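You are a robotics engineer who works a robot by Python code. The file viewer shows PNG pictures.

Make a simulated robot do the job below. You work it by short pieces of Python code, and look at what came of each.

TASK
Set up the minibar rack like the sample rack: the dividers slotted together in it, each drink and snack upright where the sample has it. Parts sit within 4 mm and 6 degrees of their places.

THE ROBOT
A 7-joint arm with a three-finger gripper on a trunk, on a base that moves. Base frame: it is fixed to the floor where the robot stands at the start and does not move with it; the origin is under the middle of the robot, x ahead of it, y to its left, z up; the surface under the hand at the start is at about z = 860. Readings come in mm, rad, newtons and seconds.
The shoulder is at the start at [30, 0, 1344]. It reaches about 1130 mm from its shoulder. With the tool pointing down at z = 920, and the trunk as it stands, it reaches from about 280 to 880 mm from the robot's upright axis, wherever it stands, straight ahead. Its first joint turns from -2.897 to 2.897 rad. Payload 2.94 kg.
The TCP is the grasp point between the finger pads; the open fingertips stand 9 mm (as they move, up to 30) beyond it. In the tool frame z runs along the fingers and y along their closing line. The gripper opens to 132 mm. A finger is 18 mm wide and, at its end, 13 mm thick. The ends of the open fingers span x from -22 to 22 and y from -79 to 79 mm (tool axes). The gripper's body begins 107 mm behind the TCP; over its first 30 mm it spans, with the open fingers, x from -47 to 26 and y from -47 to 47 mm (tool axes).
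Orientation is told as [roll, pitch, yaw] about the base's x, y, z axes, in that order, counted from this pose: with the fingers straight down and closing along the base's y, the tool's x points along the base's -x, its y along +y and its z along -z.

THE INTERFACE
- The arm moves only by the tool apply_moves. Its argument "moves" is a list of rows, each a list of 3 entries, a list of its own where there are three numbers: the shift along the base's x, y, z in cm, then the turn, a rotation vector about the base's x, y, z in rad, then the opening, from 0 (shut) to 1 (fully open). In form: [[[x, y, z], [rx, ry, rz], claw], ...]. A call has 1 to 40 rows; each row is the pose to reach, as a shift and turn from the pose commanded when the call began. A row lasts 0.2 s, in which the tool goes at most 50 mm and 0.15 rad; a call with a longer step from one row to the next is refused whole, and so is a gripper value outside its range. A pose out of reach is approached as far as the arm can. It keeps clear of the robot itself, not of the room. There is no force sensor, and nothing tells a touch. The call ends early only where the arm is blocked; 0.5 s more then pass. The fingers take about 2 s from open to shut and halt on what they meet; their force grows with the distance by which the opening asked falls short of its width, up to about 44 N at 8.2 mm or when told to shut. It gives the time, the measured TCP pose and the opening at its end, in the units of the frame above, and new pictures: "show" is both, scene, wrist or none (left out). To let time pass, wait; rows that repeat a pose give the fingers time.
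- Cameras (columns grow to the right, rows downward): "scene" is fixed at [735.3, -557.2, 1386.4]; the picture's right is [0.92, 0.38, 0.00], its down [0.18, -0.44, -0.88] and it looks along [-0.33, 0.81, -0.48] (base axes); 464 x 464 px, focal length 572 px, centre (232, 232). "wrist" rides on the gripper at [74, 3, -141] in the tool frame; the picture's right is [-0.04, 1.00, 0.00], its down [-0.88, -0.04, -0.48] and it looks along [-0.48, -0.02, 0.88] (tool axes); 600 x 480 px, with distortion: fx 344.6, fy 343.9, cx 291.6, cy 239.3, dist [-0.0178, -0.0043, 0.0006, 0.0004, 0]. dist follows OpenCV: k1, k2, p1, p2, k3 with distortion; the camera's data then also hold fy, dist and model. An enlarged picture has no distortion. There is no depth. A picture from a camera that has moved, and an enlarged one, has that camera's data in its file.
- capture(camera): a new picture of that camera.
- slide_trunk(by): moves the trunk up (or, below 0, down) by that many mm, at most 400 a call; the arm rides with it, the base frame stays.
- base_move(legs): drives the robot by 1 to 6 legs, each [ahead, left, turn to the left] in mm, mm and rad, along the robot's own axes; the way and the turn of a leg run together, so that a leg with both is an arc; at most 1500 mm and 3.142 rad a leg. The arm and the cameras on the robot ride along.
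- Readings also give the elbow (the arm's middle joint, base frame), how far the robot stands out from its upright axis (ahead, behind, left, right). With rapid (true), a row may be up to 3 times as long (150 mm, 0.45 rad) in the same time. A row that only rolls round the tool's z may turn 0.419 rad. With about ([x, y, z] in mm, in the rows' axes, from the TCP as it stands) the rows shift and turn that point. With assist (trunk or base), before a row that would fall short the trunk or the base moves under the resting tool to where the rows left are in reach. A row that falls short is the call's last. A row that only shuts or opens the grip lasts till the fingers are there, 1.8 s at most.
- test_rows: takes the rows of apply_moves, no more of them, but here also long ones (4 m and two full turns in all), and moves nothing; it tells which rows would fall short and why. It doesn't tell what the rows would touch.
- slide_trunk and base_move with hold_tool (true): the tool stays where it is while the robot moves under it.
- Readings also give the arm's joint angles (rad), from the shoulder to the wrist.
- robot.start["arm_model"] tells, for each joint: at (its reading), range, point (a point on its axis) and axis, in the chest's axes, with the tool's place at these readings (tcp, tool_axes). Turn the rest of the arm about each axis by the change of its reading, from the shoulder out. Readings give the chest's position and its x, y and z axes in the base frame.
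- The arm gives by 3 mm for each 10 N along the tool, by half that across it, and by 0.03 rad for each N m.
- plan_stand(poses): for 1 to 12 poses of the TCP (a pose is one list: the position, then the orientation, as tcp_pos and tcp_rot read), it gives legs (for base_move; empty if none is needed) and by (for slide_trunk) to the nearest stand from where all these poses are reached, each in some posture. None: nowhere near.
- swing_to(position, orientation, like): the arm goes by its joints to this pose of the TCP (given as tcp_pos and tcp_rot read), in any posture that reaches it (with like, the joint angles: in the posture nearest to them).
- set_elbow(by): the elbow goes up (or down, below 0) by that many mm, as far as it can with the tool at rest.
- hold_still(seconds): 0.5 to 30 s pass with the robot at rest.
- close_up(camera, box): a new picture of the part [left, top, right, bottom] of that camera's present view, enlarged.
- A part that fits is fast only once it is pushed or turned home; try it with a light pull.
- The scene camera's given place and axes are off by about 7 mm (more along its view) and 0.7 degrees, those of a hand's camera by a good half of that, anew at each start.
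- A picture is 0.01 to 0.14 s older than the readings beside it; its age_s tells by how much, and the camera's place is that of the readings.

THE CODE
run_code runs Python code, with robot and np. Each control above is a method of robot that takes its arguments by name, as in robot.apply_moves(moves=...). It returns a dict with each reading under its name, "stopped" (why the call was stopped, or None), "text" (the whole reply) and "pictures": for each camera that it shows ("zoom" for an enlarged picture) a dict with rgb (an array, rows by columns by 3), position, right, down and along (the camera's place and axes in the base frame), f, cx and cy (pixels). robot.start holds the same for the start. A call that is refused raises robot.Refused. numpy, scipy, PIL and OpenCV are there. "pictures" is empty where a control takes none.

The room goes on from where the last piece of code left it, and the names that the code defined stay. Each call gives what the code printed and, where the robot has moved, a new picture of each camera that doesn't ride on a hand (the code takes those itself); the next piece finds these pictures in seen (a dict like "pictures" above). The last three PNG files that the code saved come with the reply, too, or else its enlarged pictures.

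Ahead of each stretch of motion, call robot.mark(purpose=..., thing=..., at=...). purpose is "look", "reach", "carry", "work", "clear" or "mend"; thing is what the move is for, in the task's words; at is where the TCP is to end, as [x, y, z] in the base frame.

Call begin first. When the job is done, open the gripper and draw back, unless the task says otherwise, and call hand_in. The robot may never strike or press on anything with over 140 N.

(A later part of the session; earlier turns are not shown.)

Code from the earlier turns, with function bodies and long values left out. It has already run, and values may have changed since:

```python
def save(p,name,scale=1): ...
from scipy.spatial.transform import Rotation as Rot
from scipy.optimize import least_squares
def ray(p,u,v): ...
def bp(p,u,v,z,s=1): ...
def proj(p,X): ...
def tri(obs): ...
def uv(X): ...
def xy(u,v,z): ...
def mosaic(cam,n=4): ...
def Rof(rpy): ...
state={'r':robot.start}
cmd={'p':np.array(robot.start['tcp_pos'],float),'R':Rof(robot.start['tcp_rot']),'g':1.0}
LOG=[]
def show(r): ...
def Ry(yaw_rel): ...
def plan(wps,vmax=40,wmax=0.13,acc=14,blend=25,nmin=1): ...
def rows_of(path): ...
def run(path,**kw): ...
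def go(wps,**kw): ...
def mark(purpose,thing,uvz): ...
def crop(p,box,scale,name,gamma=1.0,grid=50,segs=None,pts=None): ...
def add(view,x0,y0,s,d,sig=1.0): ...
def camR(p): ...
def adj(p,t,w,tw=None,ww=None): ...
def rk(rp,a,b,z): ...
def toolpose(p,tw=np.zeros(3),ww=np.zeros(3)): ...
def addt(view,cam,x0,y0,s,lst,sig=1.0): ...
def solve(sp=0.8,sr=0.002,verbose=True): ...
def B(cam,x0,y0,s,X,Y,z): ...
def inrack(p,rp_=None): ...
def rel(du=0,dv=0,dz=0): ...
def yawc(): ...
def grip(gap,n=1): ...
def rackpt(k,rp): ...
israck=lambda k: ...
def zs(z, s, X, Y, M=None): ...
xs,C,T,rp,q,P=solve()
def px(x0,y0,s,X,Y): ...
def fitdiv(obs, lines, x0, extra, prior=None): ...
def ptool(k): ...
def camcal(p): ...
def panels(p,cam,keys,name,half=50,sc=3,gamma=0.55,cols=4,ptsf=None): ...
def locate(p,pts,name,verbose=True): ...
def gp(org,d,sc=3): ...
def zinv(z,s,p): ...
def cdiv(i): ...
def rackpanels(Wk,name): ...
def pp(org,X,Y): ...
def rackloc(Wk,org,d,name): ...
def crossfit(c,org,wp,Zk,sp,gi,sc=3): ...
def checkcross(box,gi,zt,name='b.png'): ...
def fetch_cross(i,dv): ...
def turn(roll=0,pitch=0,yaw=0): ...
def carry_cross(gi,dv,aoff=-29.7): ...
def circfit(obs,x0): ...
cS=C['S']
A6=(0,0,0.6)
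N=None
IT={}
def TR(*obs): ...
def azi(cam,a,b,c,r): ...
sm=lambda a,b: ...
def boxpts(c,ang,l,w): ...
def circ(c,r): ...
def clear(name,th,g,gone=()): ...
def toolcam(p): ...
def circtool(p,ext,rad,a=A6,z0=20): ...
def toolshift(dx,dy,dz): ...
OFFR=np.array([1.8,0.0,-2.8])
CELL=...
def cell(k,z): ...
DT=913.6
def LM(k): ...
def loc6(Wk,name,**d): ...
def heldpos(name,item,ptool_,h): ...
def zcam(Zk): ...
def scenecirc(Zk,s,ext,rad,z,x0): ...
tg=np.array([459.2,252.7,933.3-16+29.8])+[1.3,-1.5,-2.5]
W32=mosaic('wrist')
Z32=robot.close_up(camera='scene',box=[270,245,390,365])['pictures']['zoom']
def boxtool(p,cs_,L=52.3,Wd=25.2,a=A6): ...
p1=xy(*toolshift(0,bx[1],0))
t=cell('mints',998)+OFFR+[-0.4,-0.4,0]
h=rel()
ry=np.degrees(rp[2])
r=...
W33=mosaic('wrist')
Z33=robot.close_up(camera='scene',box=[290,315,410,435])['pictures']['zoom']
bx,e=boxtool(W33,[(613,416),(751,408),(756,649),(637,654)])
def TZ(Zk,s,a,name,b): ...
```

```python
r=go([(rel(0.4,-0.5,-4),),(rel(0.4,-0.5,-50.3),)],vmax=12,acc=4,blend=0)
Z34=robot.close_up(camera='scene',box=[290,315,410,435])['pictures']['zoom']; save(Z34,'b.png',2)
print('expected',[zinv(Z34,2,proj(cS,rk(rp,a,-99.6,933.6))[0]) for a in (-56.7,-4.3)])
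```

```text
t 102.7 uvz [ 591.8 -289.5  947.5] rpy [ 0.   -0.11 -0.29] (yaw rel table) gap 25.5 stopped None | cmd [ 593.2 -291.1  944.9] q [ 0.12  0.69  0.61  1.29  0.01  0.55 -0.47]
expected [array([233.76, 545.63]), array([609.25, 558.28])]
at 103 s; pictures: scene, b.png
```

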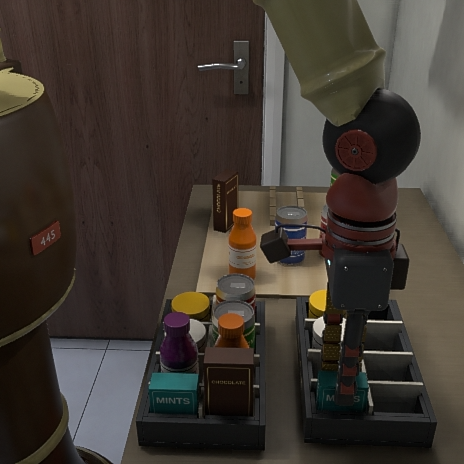

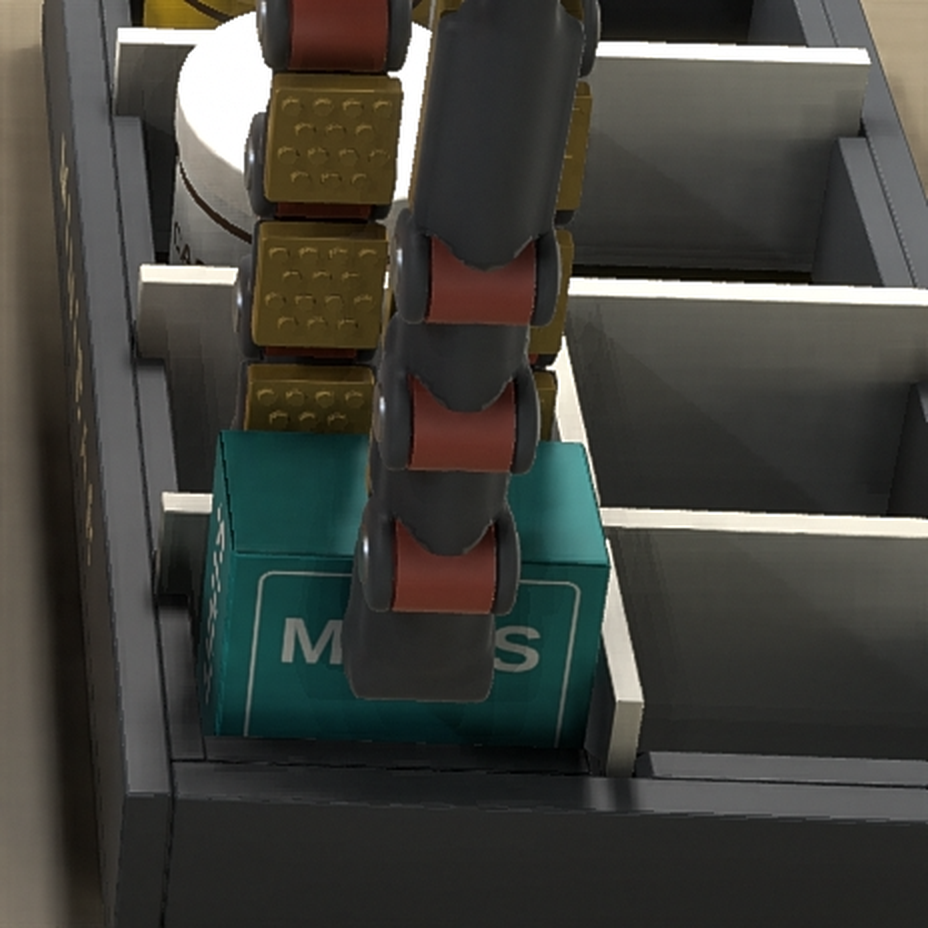

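```python
tg=np.array([IT['cola'][0],IT['cola'][1],954.9-27+29.6])+[1.8,-1.0,-2.8]
mark('clear','mints box',rel(0,0,60))
r=run([(cmd['p']+[0,0,0.5],cmd['R'],36/132.)]*2)
mark('reach','cola can',tg)
h=rel()
r=go([(rel(0,0,40),),((h[0]+4,h[1]+50,1020),3,42),((tg[0]-2,tg[1]-25,1025),30,68),((tg[0],tg[1],1000),),(tg,)],vmax=42,acc=9,blend=22)
W35=mosaic('wrist'); W35['r']=r; save(W35,'w.png',0.6)
Z35=robot.close_up(camera='scene',box=[290,315,410,435])['pictures']['zoom']; save(Z35,'b.png',2)
```

```text
t 103.9 uvz [ 592.  -290.   947.5] rpy [ 0.11 -0.11 -0.29] (yaw rel table) gap 35.9 stopped None | cmd [ 593.2 -291.1  945.4] q [ 0.12  0.69  0.61  1.29  0.01  0.55 -0.47]
t 107.6 uvz [628.   87.6 954.6] rpy [ 0.06 -0.11 29.9 ] (yaw rel table) gap 67.7 stopped None | cmd [629.   86.3 954.7] q [-0.51  0.63  0.64  1.35  0.    0.52 -0.36]
at 108 s; pictures: scene, w.png, b.png
```

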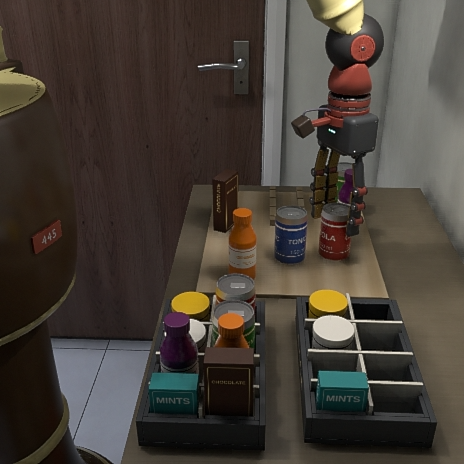

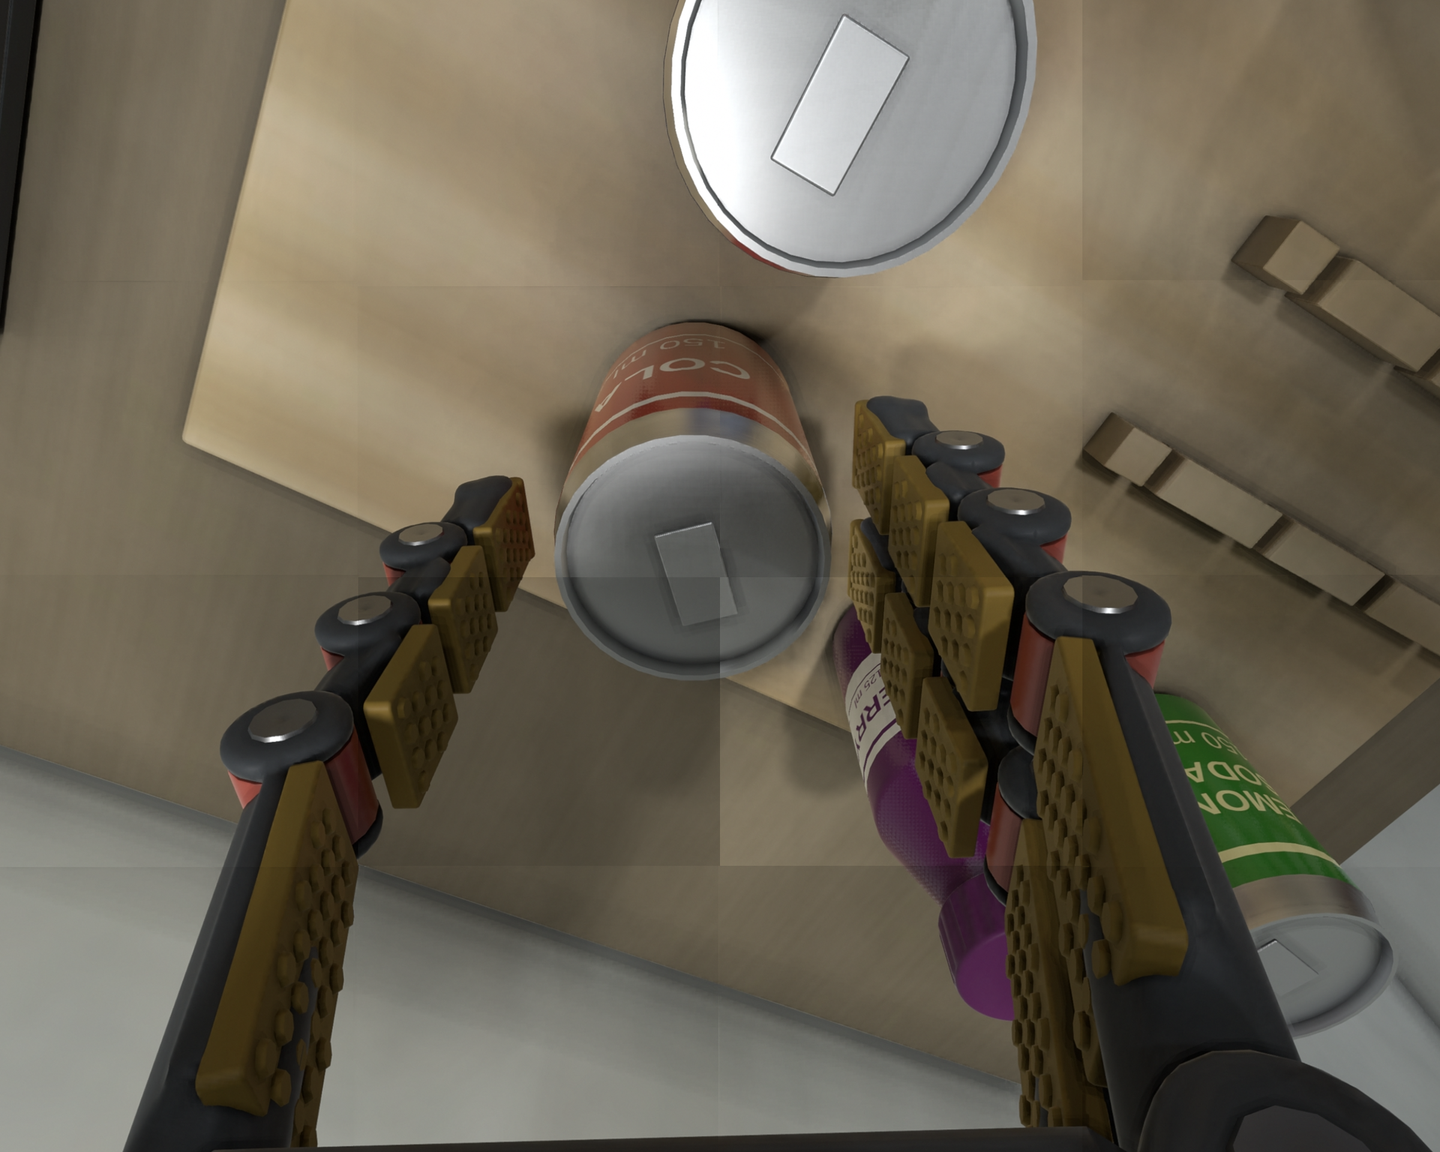

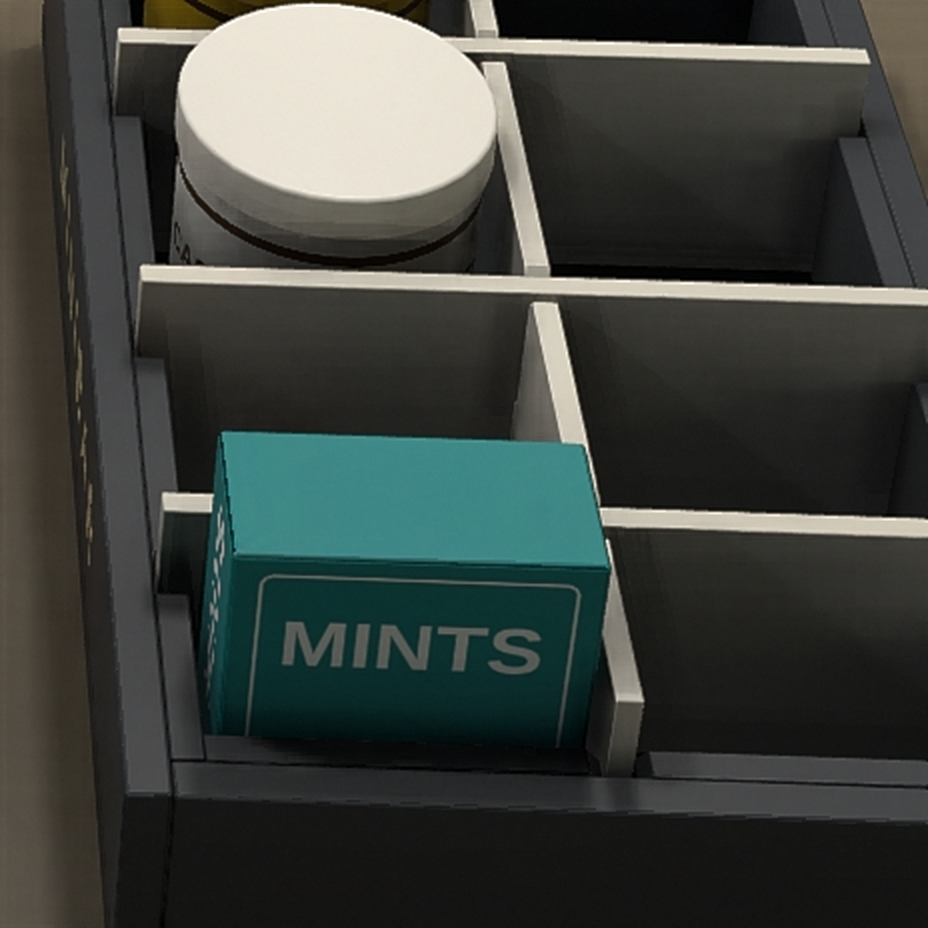

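```python
pt,e=circtool(W35,(555,831,435,681),25.0,z0=2); print(pt,e)
p1=xy(*toolshift(pt[0],pt[1],0))
r=run([(p1,cmd['R'],62/132.),(p1,cmd['R'],55/132.)]+[(p1,cmd['R'],46/132.)]*2)
assert 49<r['finger_gap']<55
zc=DT+4+88+pt[2]
t=cell('cola',zc)+[1.4,-0.4,-2.2]
mark('carry','cola can',cell('cola',956+pt[2]))
h=rel(); ry=-12
r=go([(rel(0,0,50),),((h[0]+6,h[1]-25,1030),24),((t[0],t[1]+18,1030),ry),(t,ry)],vmax=36,acc=8,blend=18)
W36=mosaic('wrist'); W36['r']=r; save(W36,'w.png',0.6)
Z36=robot.close_up(camera='scene',box=[320,225,440,345])['pictures']['zoom']; save(Z36,'b.png',2)
```

```text
[0.64 1.05 0.81] [-0.22  0.22  0.23 -0.27]
t 109.3 uvz [627.5  86.9 956.9] rpy [-0.29 -0.17 29.9 ] (yaw rel table) gap 52.1 stopped None | cmd [627.9  86.9 954.7] q [-0.51  0.63  0.64  1.36 -0.    0.51 -0.36]
t 112.3 uvz [ 654.  -129.3 1004.9] rpy [ -0.11  -0.06 -11.69] (yaw rel table) gap 52.1 stopped None | cmd [ 655.  -130.4 1004.2] q [-0.16  0.61  0.58  1.32  0.    0.62  0.02]
at 112 s; pictures: scene, w.png, b.png
```

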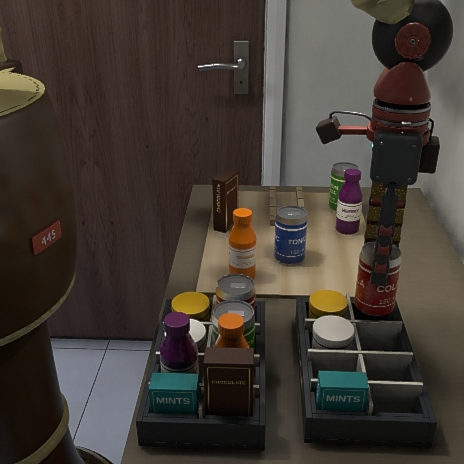

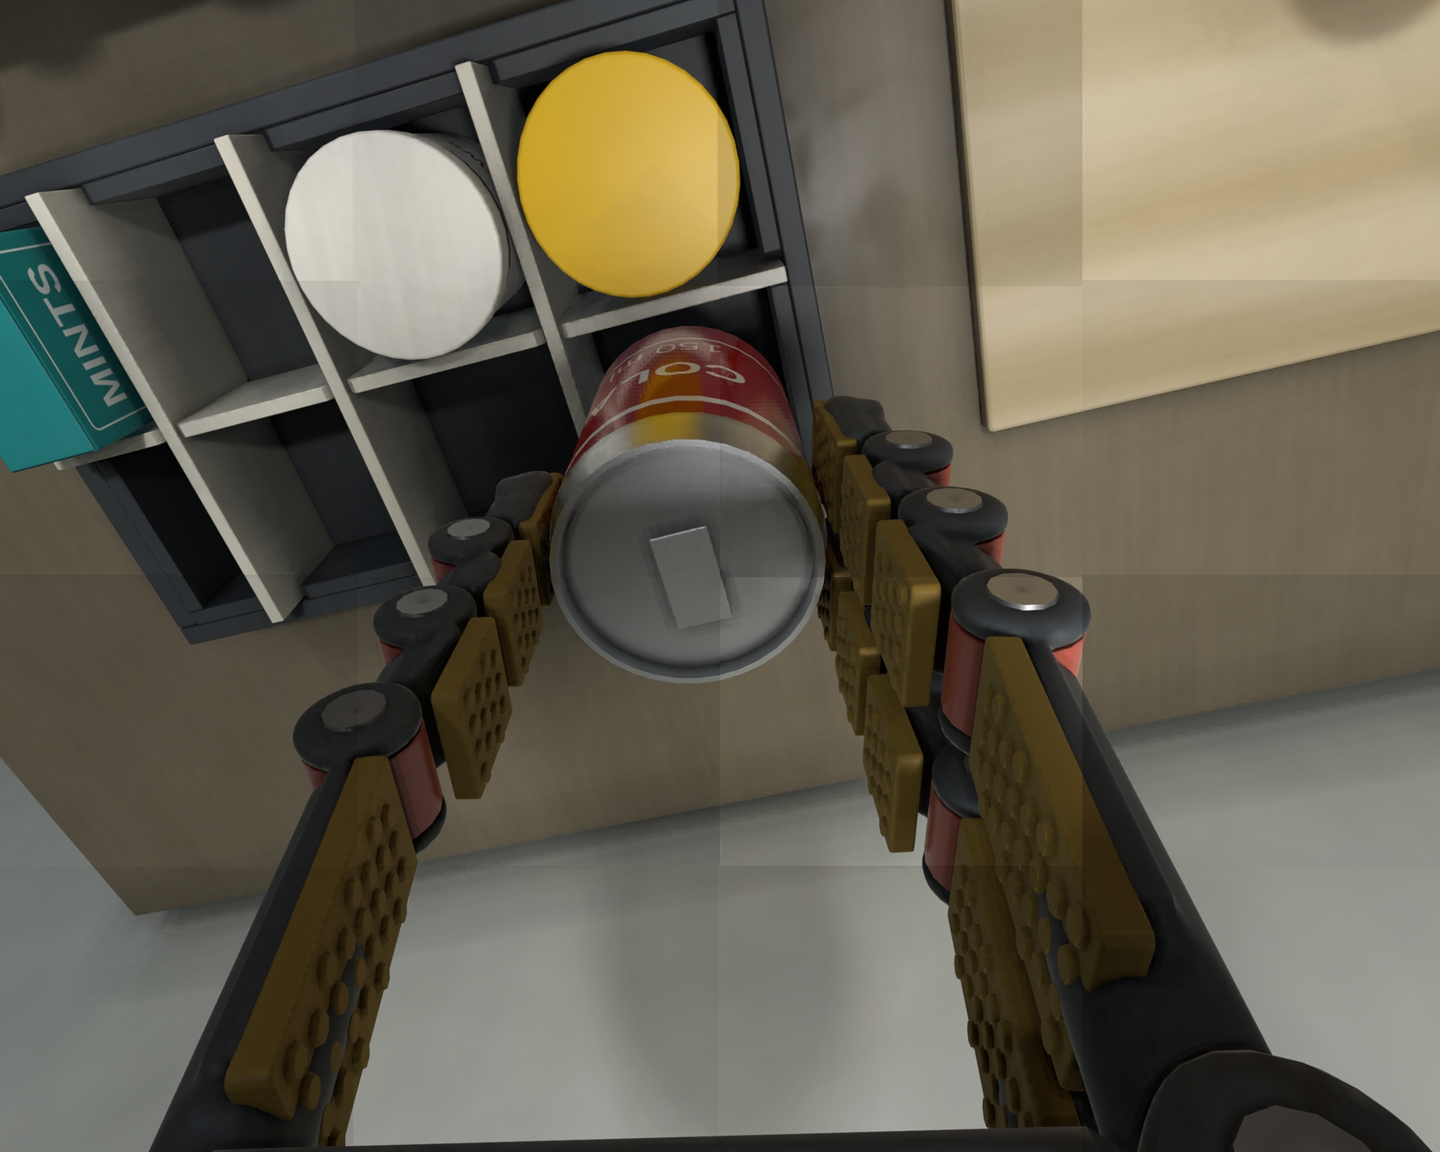

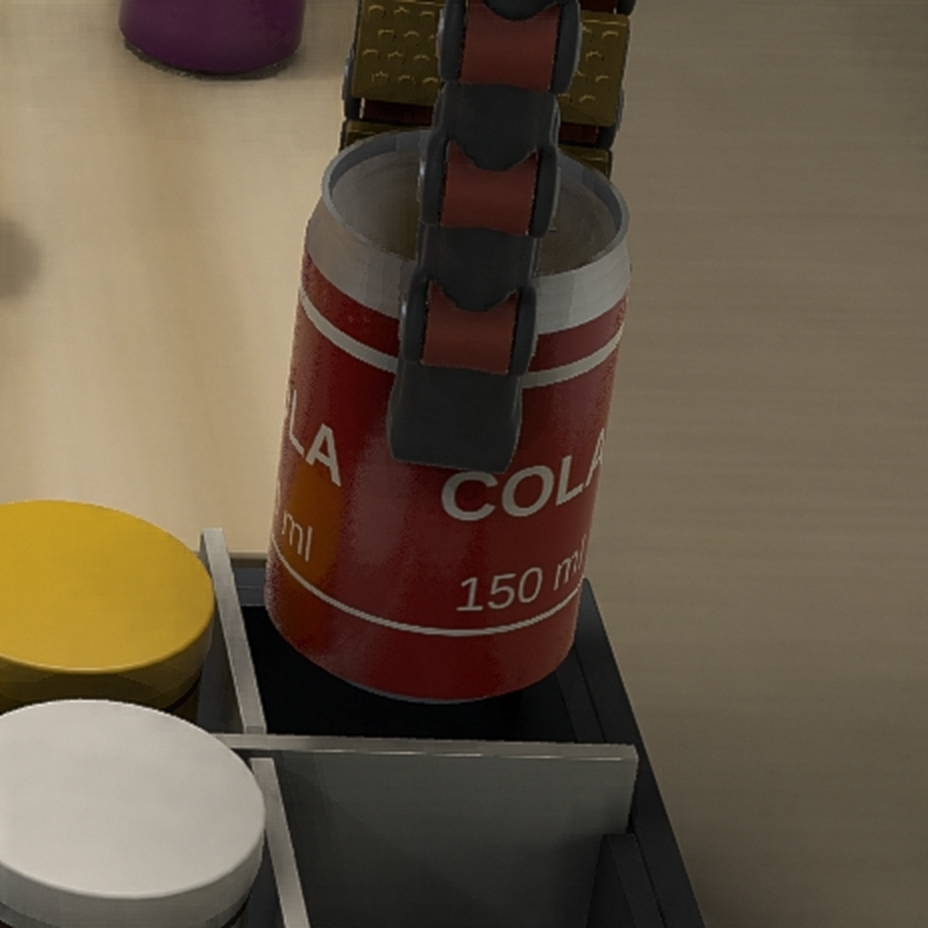

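```python
loc6(W36,'W36',O_bn=(189,644),I_af=(716,17),M_bn=(195,626),X3ac=(463,64),X2ac=(221,138),X1ac=(33,196),X1bc=(277,621),Lf=(786,274))
pt,e=circtool(W36,(550,825,439,683),25.0,z0=2); print(pt,e)
top,bot=heldpos('W36','cola',pt,88)
print('scene: top rim',scenecirc(Z36,2,(321,630,N,N),25,top[2],np.array(CELL['cola'])),'bottom',scenecirc(Z36,2,(265,577,N,698),26.5,bot[2]+3,np.array(CELL['cola'])))
```

```text
corr [-0.82 -0.38 -0.04 -0.16  0.76  0.39] rms 1.7315632144000792 max 3.2170651920294517
W36 tool [ 654.07 -130.04 1004.58] [ -0.1   -0.03 -11.73] in rack [  30.99   73.61 1004.58]
[-0.11  0.01  1.19] [-0.06  0.06  0.07 -0.08]
top [   0.6    -0.   1003.39] bottom [  0.62  -0.17 915.39]
scene: top rim (array([ 0.07, -2.47]), array([-0.,  0.])) bottom (array([1.6 , 3.23]), array([ 2.22, -2.18,  0.21]))
at 112 s; pictures: none, as the robot has not moved
```

```python
r=go([(rel(-0.6,-0.1,-4),),(rel(-0.6,-0.1,-49.3),)],vmax=12,acc=4,blend=0)
W37=mosaic('wrist'); W37['r']=r; save(W37,'w.png',0.6)
Z37=robot.close_up(camera='scene',box=[320,245,440,365])['pictures']['zoom']; save(Z37,'b.png',2)
```

```text
t 114.0 uvz [ 655.2 -128.5  957.8] rpy [  0.    -0.06 -11.69] (yaw rel table) gap 52.1 stopped None | cmd [ 654.4 -130.5  954.9] q [-0.16  0.69  0.6   1.28  0.    0.57  0.02]
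at 114 s; pictures: scene, w.png, b.png
```

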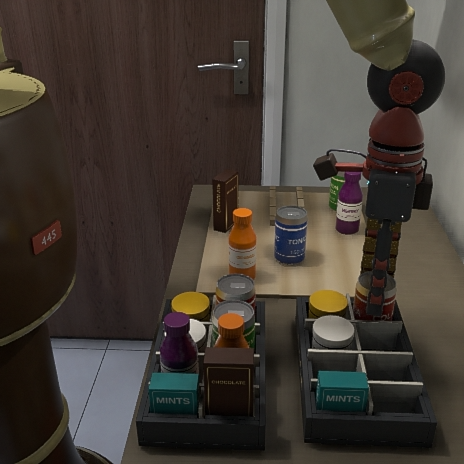

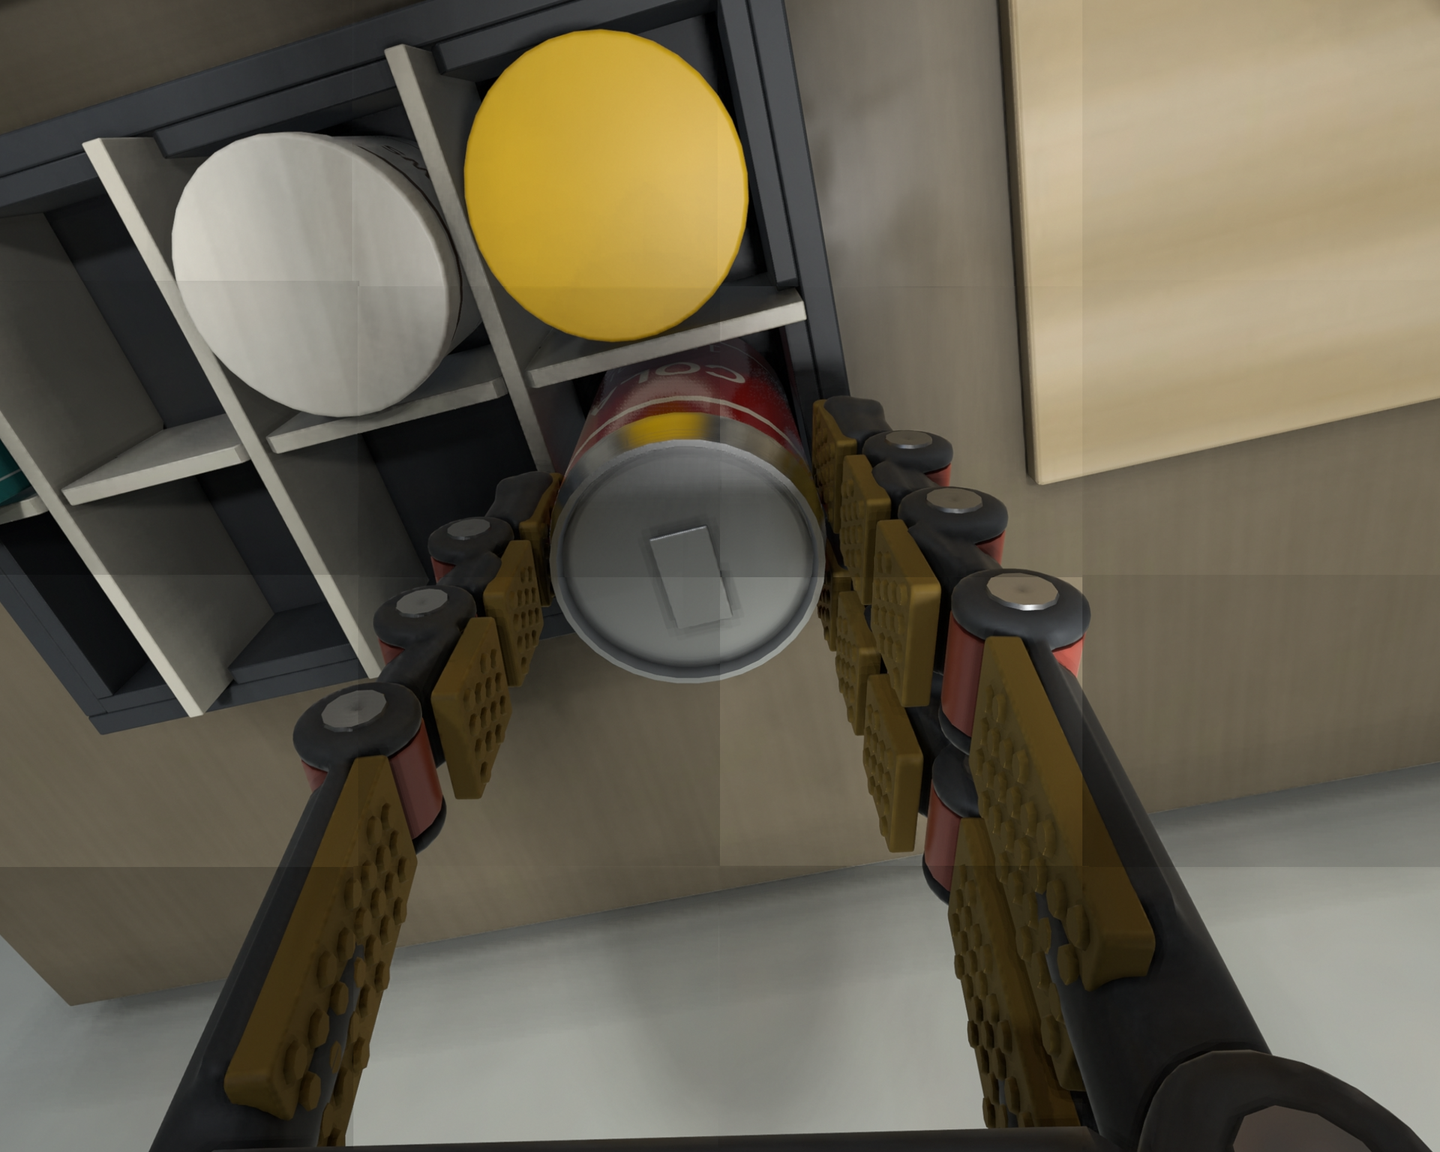

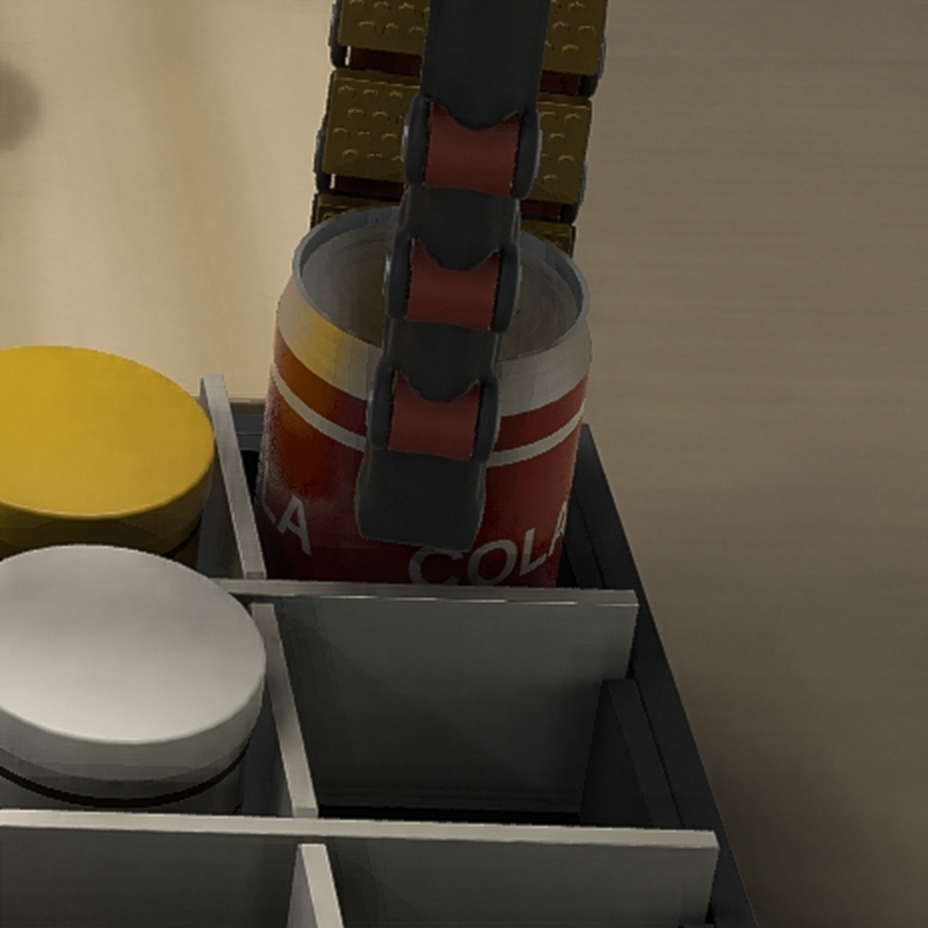

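```python
tg=np.array([IT['lemon'][0],IT['lemon'][1],955-25+29.6])+[1.3,-1.2,-1.8]
mark('clear','cola can',rel(0,0,60))
r=run([(cmd['p']+[0,0,0.5],cmd['R'],65/132.)]*2)
mark('reach','lemon soda can',tg)
h=rel()
r=go([(rel(0,0,45),),((h[0],h[1]+50,1035),-16,66),((tg[0],tg[1]-15,1037),-70,68),((tg[0],tg[1],1005),),(tg,)],vmax=42,acc=9,blend=20)
W38=mosaic('wrist'); W38['r']=r; save(W38,'w.png',0.6)
Z38=robot.close_up(camera='scene',box=[320,245,440,365])['pictures']['zoom']; save(Z38,'b.png',2)
```

```text
t 115.0 uvz [ 655.2 -128.5  957.9] rpy [ -0.06   0.   -12.21] (yaw rel table) gap 65.3 stopped None | cmd [ 654.4 -130.5  955.4] q [-0.16  0.69  0.6   1.28 -0.    0.57  0.03]
t 119.0 uvz [663.7 271.9 961.1] rpy [ -0.11  -0.46 -69.9 ] (yaw rel table) gap 67.3 stopped None | cmd [664.7 270.9 957.8] q [-0.77  0.81  0.51  1.12 -0.01  0.69  1.65]
at 119 s; pictures: scene, w.png, b.png
```

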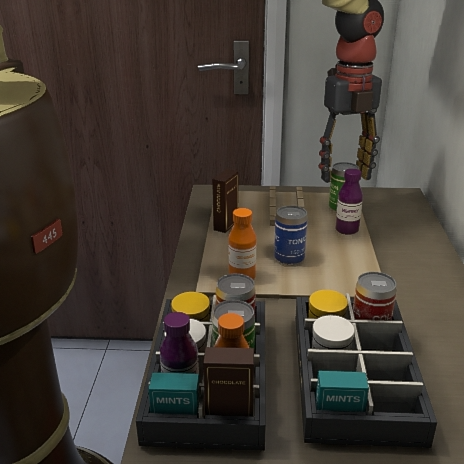

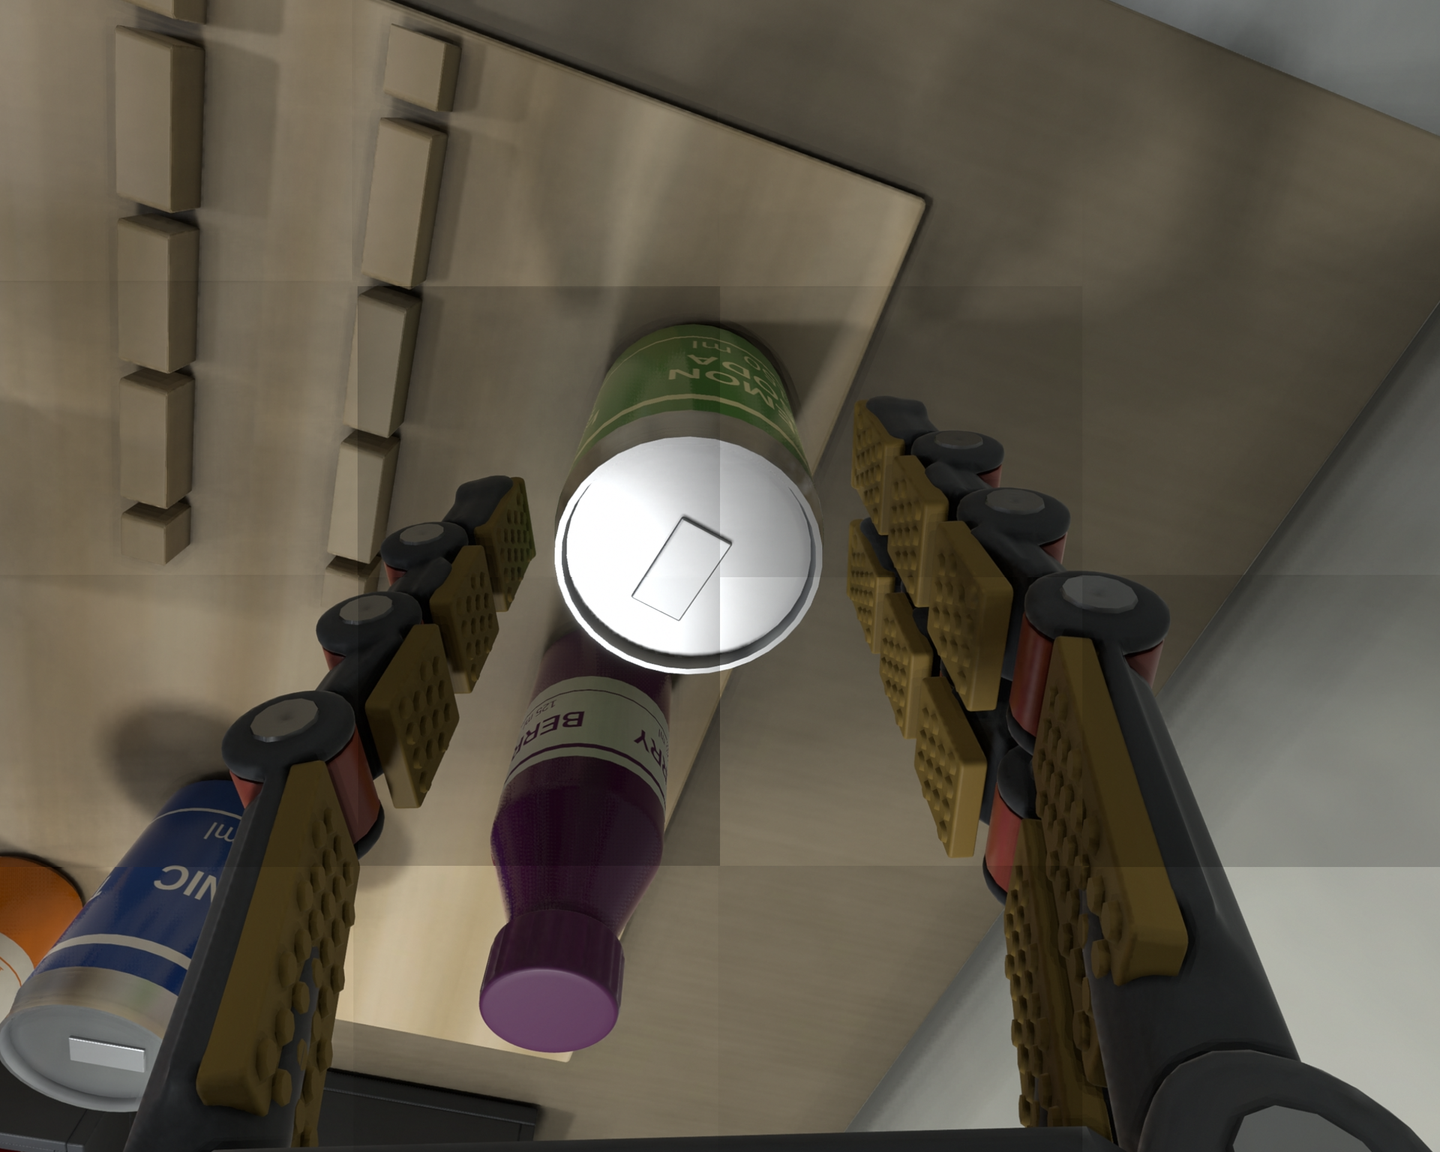

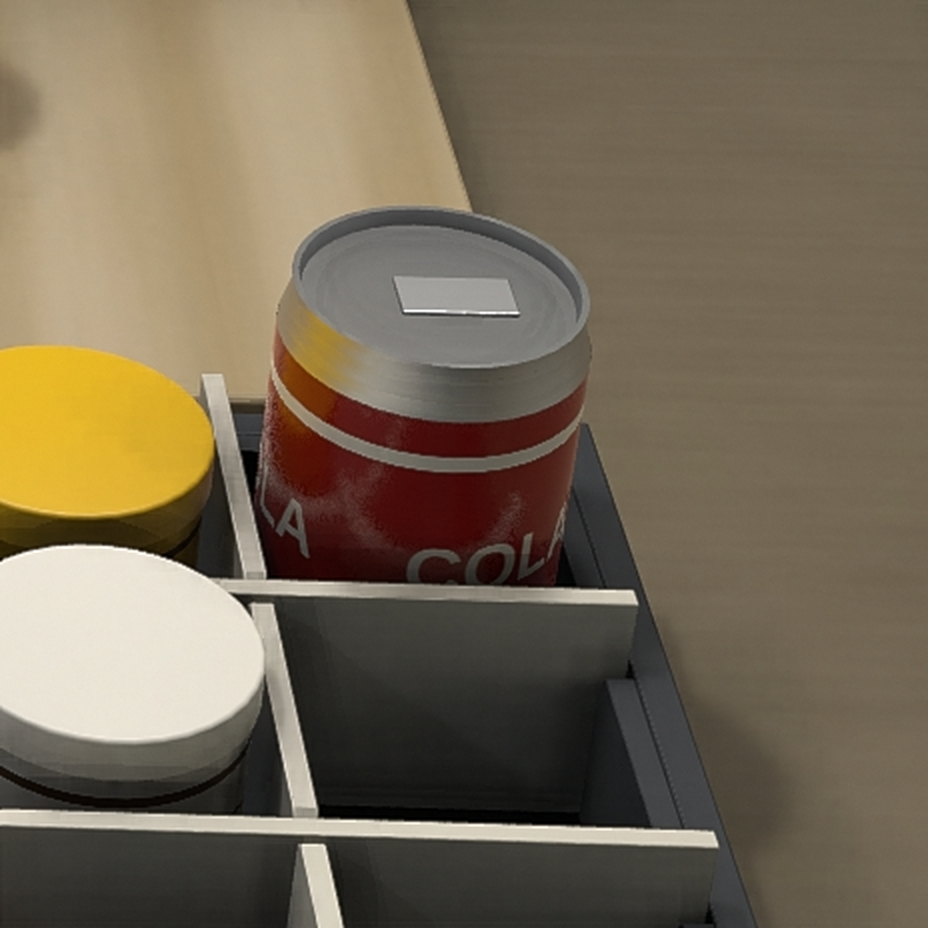

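```python
print('cola',scenecirc(Z38,2,(292,591,205,367),25,955.8,np.array(CELL['cola'])))
pt,e=circtool(W38,(555,822,436,674),25.0,z0=2); print(pt,e)
p1=xy(*toolshift(pt[0],pt[1],max(0,pt[2]-4.5)))
r=run([(p1,cmd['R'],62/132.),(p1,cmd['R'],55/132.)]+[(p1,cmd['R'],46/132.)]*2)
assert 49<r['finger_gap']<55
t=cell('lemon',DT+4+88+4.5)+[0.8,-0.5,-0.8]
mark('carry','lemon soda can',cell('lemon',960))
h=rel(); ry=-90
r=go([((h[0],h[1],1097),),((t[0],t[1]+40,1090),ry),((t[0],t[1],1078),),(t,ry)],vmax=38,acc=8,blend=18)
W39=mosaic('wrist'); W39['r']=r; save(W39,'w.png',0.6)
Z39=robot.close_up(camera='scene',box=[330,245,450,365])['pictures']['zoom']; save(Z39,'b.png',2)
```

```text
cola (array([0.44, 0.48]), array([ 0.4 , -0.39, -0.14,  0.17]))
[-1.12  0.08  5.7 ] [-0.1   0.1   0.1  -0.12]
t 120.7 uvz [664.6 270.2 960. ] rpy [ -0.23  -0.34 -69.96] (yaw rel table) gap 51.6 stopped None | cmd [665.1 269.9 956.6] q [-0.77  0.82  0.51  1.11 -0.01  0.7   1.64]
t 122.4 uvz [ 647.8  261.6 1054.6] rpy [ -2.01  -0.57 -69.96] (yaw rel table) gap 51.6 stopped stopped in row 7: the arm was blocked; the commanded pose is now the measured one | cmd [ 653.9 -191.6 1009.3] q [-0.76  0.66  0.49  1.21 -0.01  0.81  1.64]
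time_s: 122.4
tcp_pos: [519.3, 467.4, 1054.6]
tcp_rot: [-0.035, -0.01, -0.872]
finger_gap: 51.6
joint angles: [-0.764, 0.658, 0.489, 1.21, -0.01, 0.815, 1.644]
elbow: [288.1, 249.0, 1589.8]
joints allow a turn about the tool's z of: [1.222, -4.538]
trunk travel left (down, up): [-421.0, 119.0]
robot x, y, heading: [-2.3, -1.8, -0.001]
stands out: [591.0, 270.0, 555.0, 270.0]
chest position: [6.5, 6.0, 1356.7]
chest axes: [[1.0, -0.0003, -0.0043], [0.0003, 1.0, -0.0046], [0.0043, 0.0046, 1.0]]
stopped in row 7: the arm was blocked; the commanded pose is now the measured one
at 122 s; pictures: scene, w.png, b.png
```

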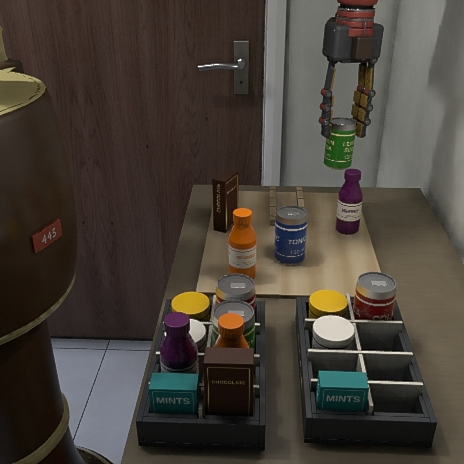

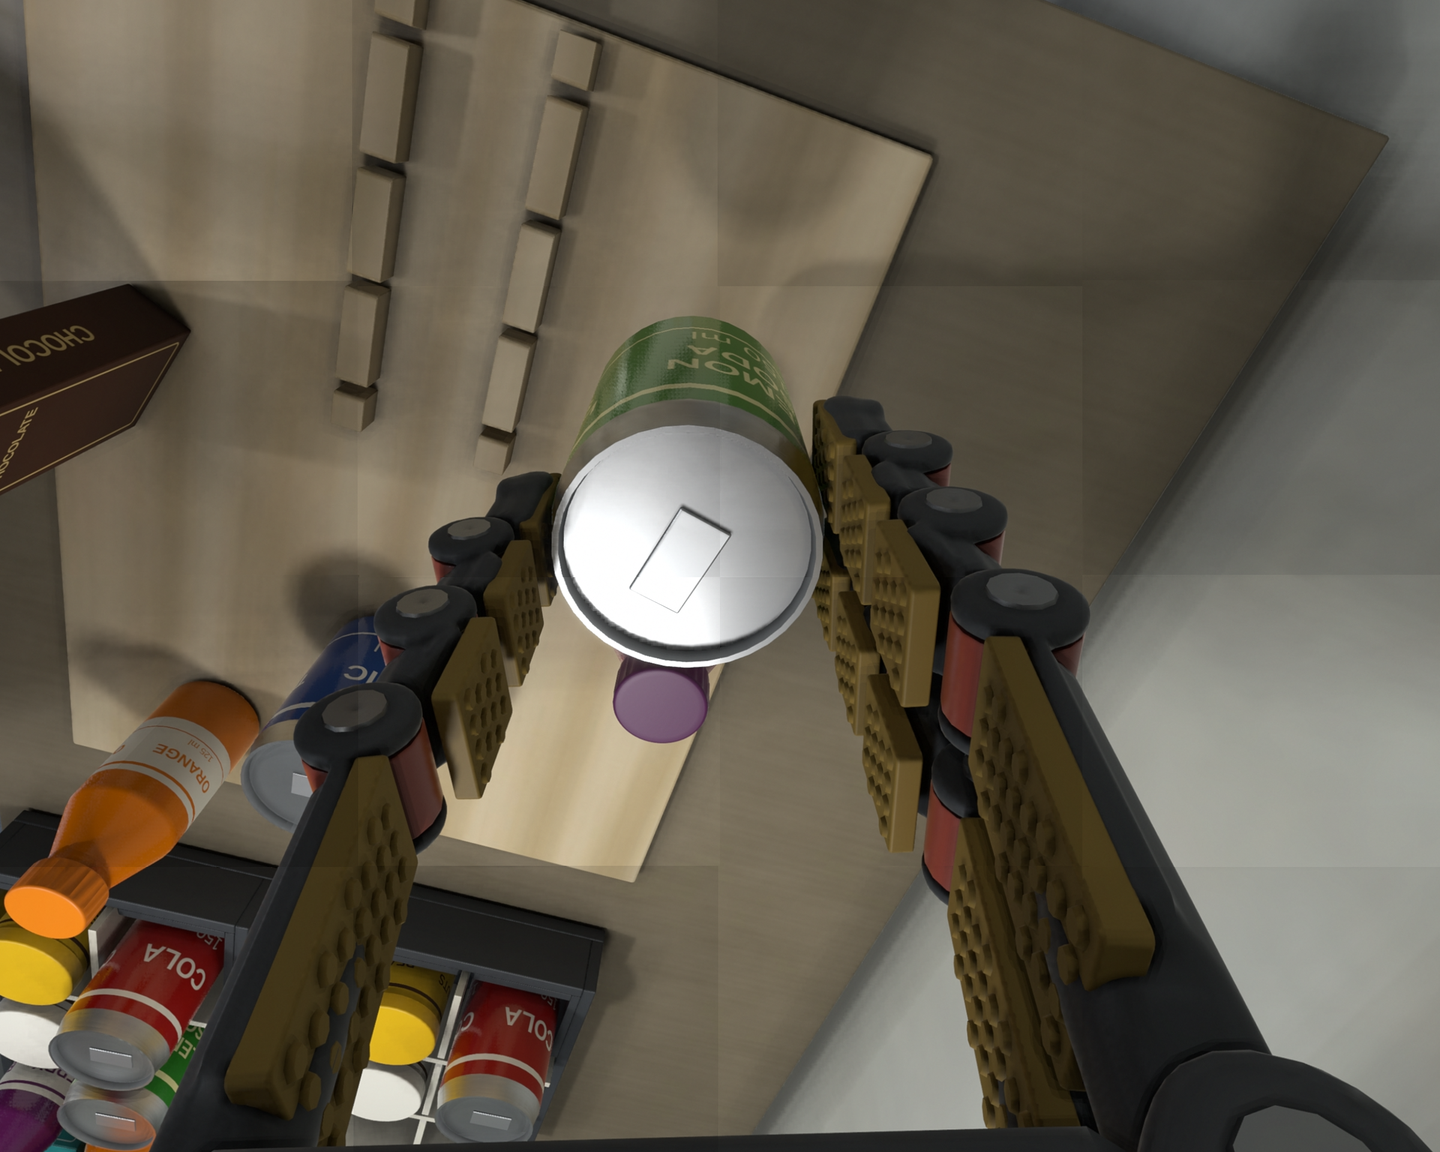

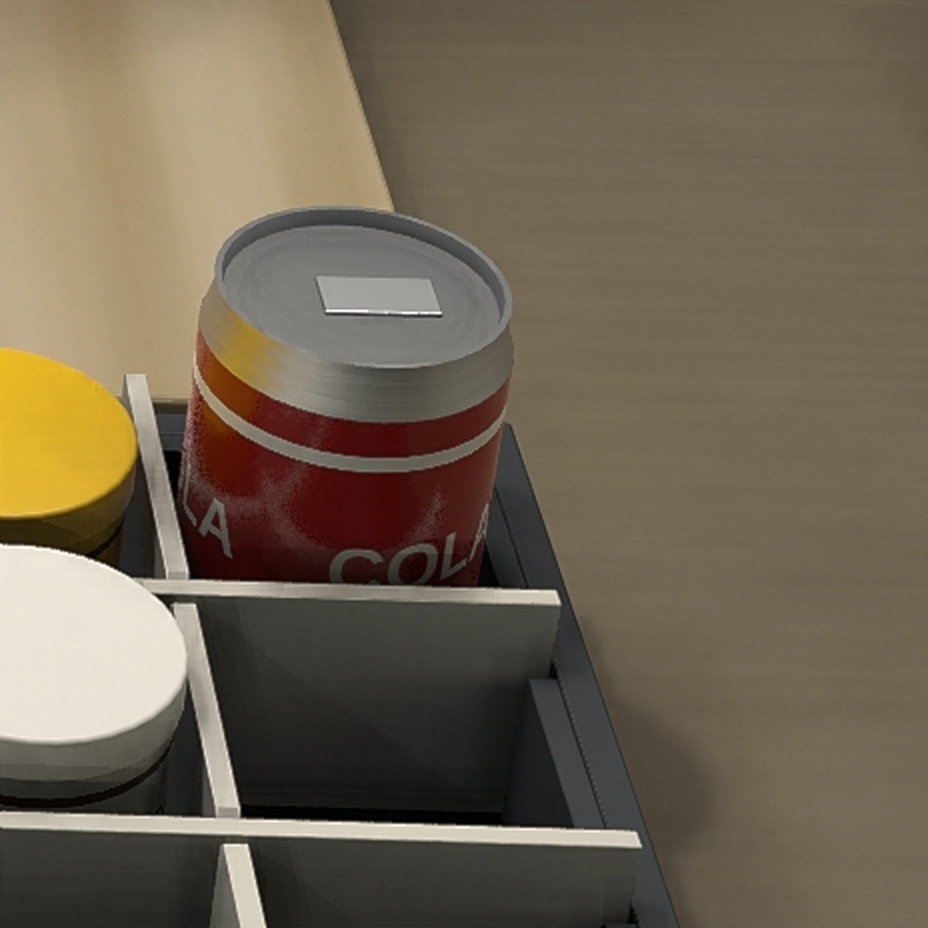

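```python
def resync(r):
    cmd['p']=np.array(r['tcp_pos'],float); cmd['R']=Rof(r['tcp_rot'])
resync(state['r'])
_run=run
def run(path,**kw):
    r=_run(path,**kw)
    if r['stopped']:
        resync(r); raise RuntimeError('stopped')
    return r
S39=mosaic('scene'); crop(S39,(1100,0,1856,900),1.4,'a.png',0.8)
print(robot.test_rows(moves=rows_of([(xy(665,270,1097),Ry(-70),cmd['g']),(xy(654,-150,1090),Ry(-90),cmd['g'])]))['text'])
for a in [(1285,250),(1392,350),(1330,20)]:
    o,d=ray(cS,*px(0,0,0.75,*a)); o=uv(o);d=uv(d); print('wall point',o+d*(858-o[0])/d[0])
for t_ in LOG[-4:]: print([l for l in t_.split('\n') if l.startswith(('tcp_pos','joint angles','trunk','elbow','chest p'))])
```

```text
every row is in reach
wall point [ 858.    486.81 1064.87]
wall point [ 858.    238.37 1068.39]
wall point [ 858.    467.36 1223.04]
['tcp_pos: [659.6, 103.3, 957.9]', 'joint angles: [-0.161, 0.689, 0.597, 1.276, -0.002, 0.574, 0.026]', 'elbow: [394.0, 58.5, 1551.5]', 'trunk travel left (down, up): [-422.0, 118.0]', 'chest position: [7.5, 3.2, 1358.3]']
['tcp_pos: [530.7, 482.5, 961.1]', 'joint angles: [-0.77, 0.815, 0.513, 1.117, -0.009, 0.691, 1.649]', 'elbow: [309.7, 273.4, 1522.3]', 'trunk travel left (down, up): [-422.0, 118.0]', 'chest position: [7.2, 7.0, 1355.9]']
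['tcp_pos: [532.1, 481.2, 960.0]', 'joint angles: [-0.766, 0.822, 0.51, 1.112, -0.007, 0.696, 1.642]', 'elbow: [310.9, 271.9, 1524.3]', 'trunk travel left (down, up): [-422.0, 118.0]', 'chest position: [7.0, 7.0, 1355.9]']
['tcp_pos: [519.3, 467.4, 1054.6]', 'joint angles: [-0.764, 0.658, 0.489, 1.21, -0.01, 0.815, 1.644]', 'elbow: [288.1, 249.0, 1589.8]', 'trunk travel left (down, up): [-421.0, 119.0]', 'chest position: [6.5, 6.0, 1356.7]']
at 122 s; pictures: scene, a.png
```

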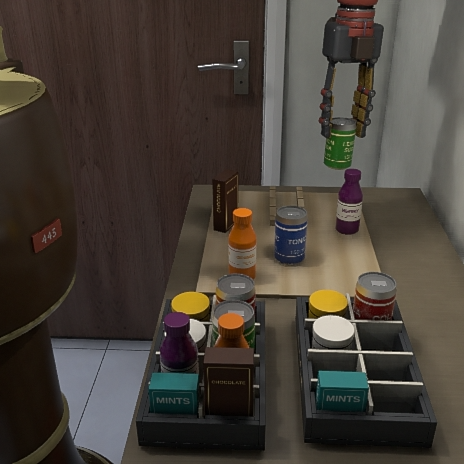

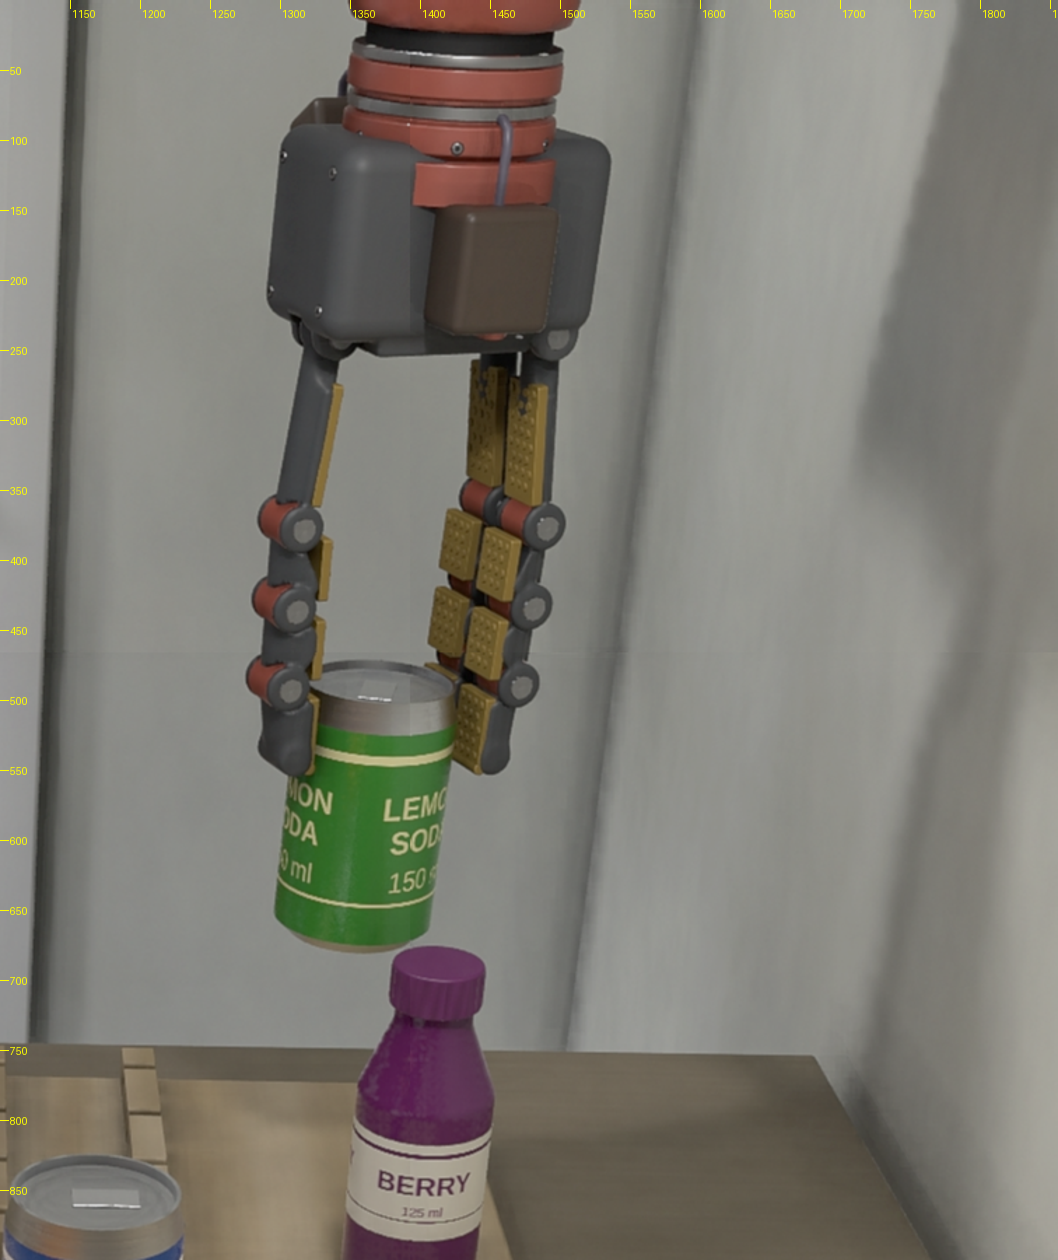

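```python
cmd['g']=46/132.
t=cell('lemon',DT+4+88+4.5)+[0.8,-0.5,-0.8]
mark('mend','lemon soda can',(592,235,1056))
r=go([((594,240,1054),-72)],vmax=20,acc=7)
mark('carry','lemon soda can',cell('lemon',960))
r=go([((591,190,1057),-75),((592,-175,1057),-90),((600,t[1]-2,1046),),((t[0],t[1],1027),),(t,)],vmax=34,acc=8,blend=14)
W39=mosaic('wrist'); W39['r']=r; save(W39,'w.png',0.6)
Z39=robot.close_up(camera='scene',box=[330,245,450,365])['pictures']['zoom']; save(Z39,'b.png',2)
```

```text
t 124.5 uvz [ 594.8  241.4 1051.1] rpy [  0.    -0.17 -72.14] (yaw rel table) gap 51.6 stopped None | cmd [ 594.  240. 1054.] q [-0.77  0.5   0.58  1.39 -0.01  0.66  1.68]
t 128.6 uvz [ 654.8 -191.8 1007.8] rpy [  0.06  -0.11 -89.73] (yaw rel table) gap 51.6 stopped None | cmd [ 653.9 -191.6 1009.3] q [-0.07  0.64  0.56  1.27 -0.    0.66  1.28]
at 129 s; pictures: scene, w.png, b.png
```

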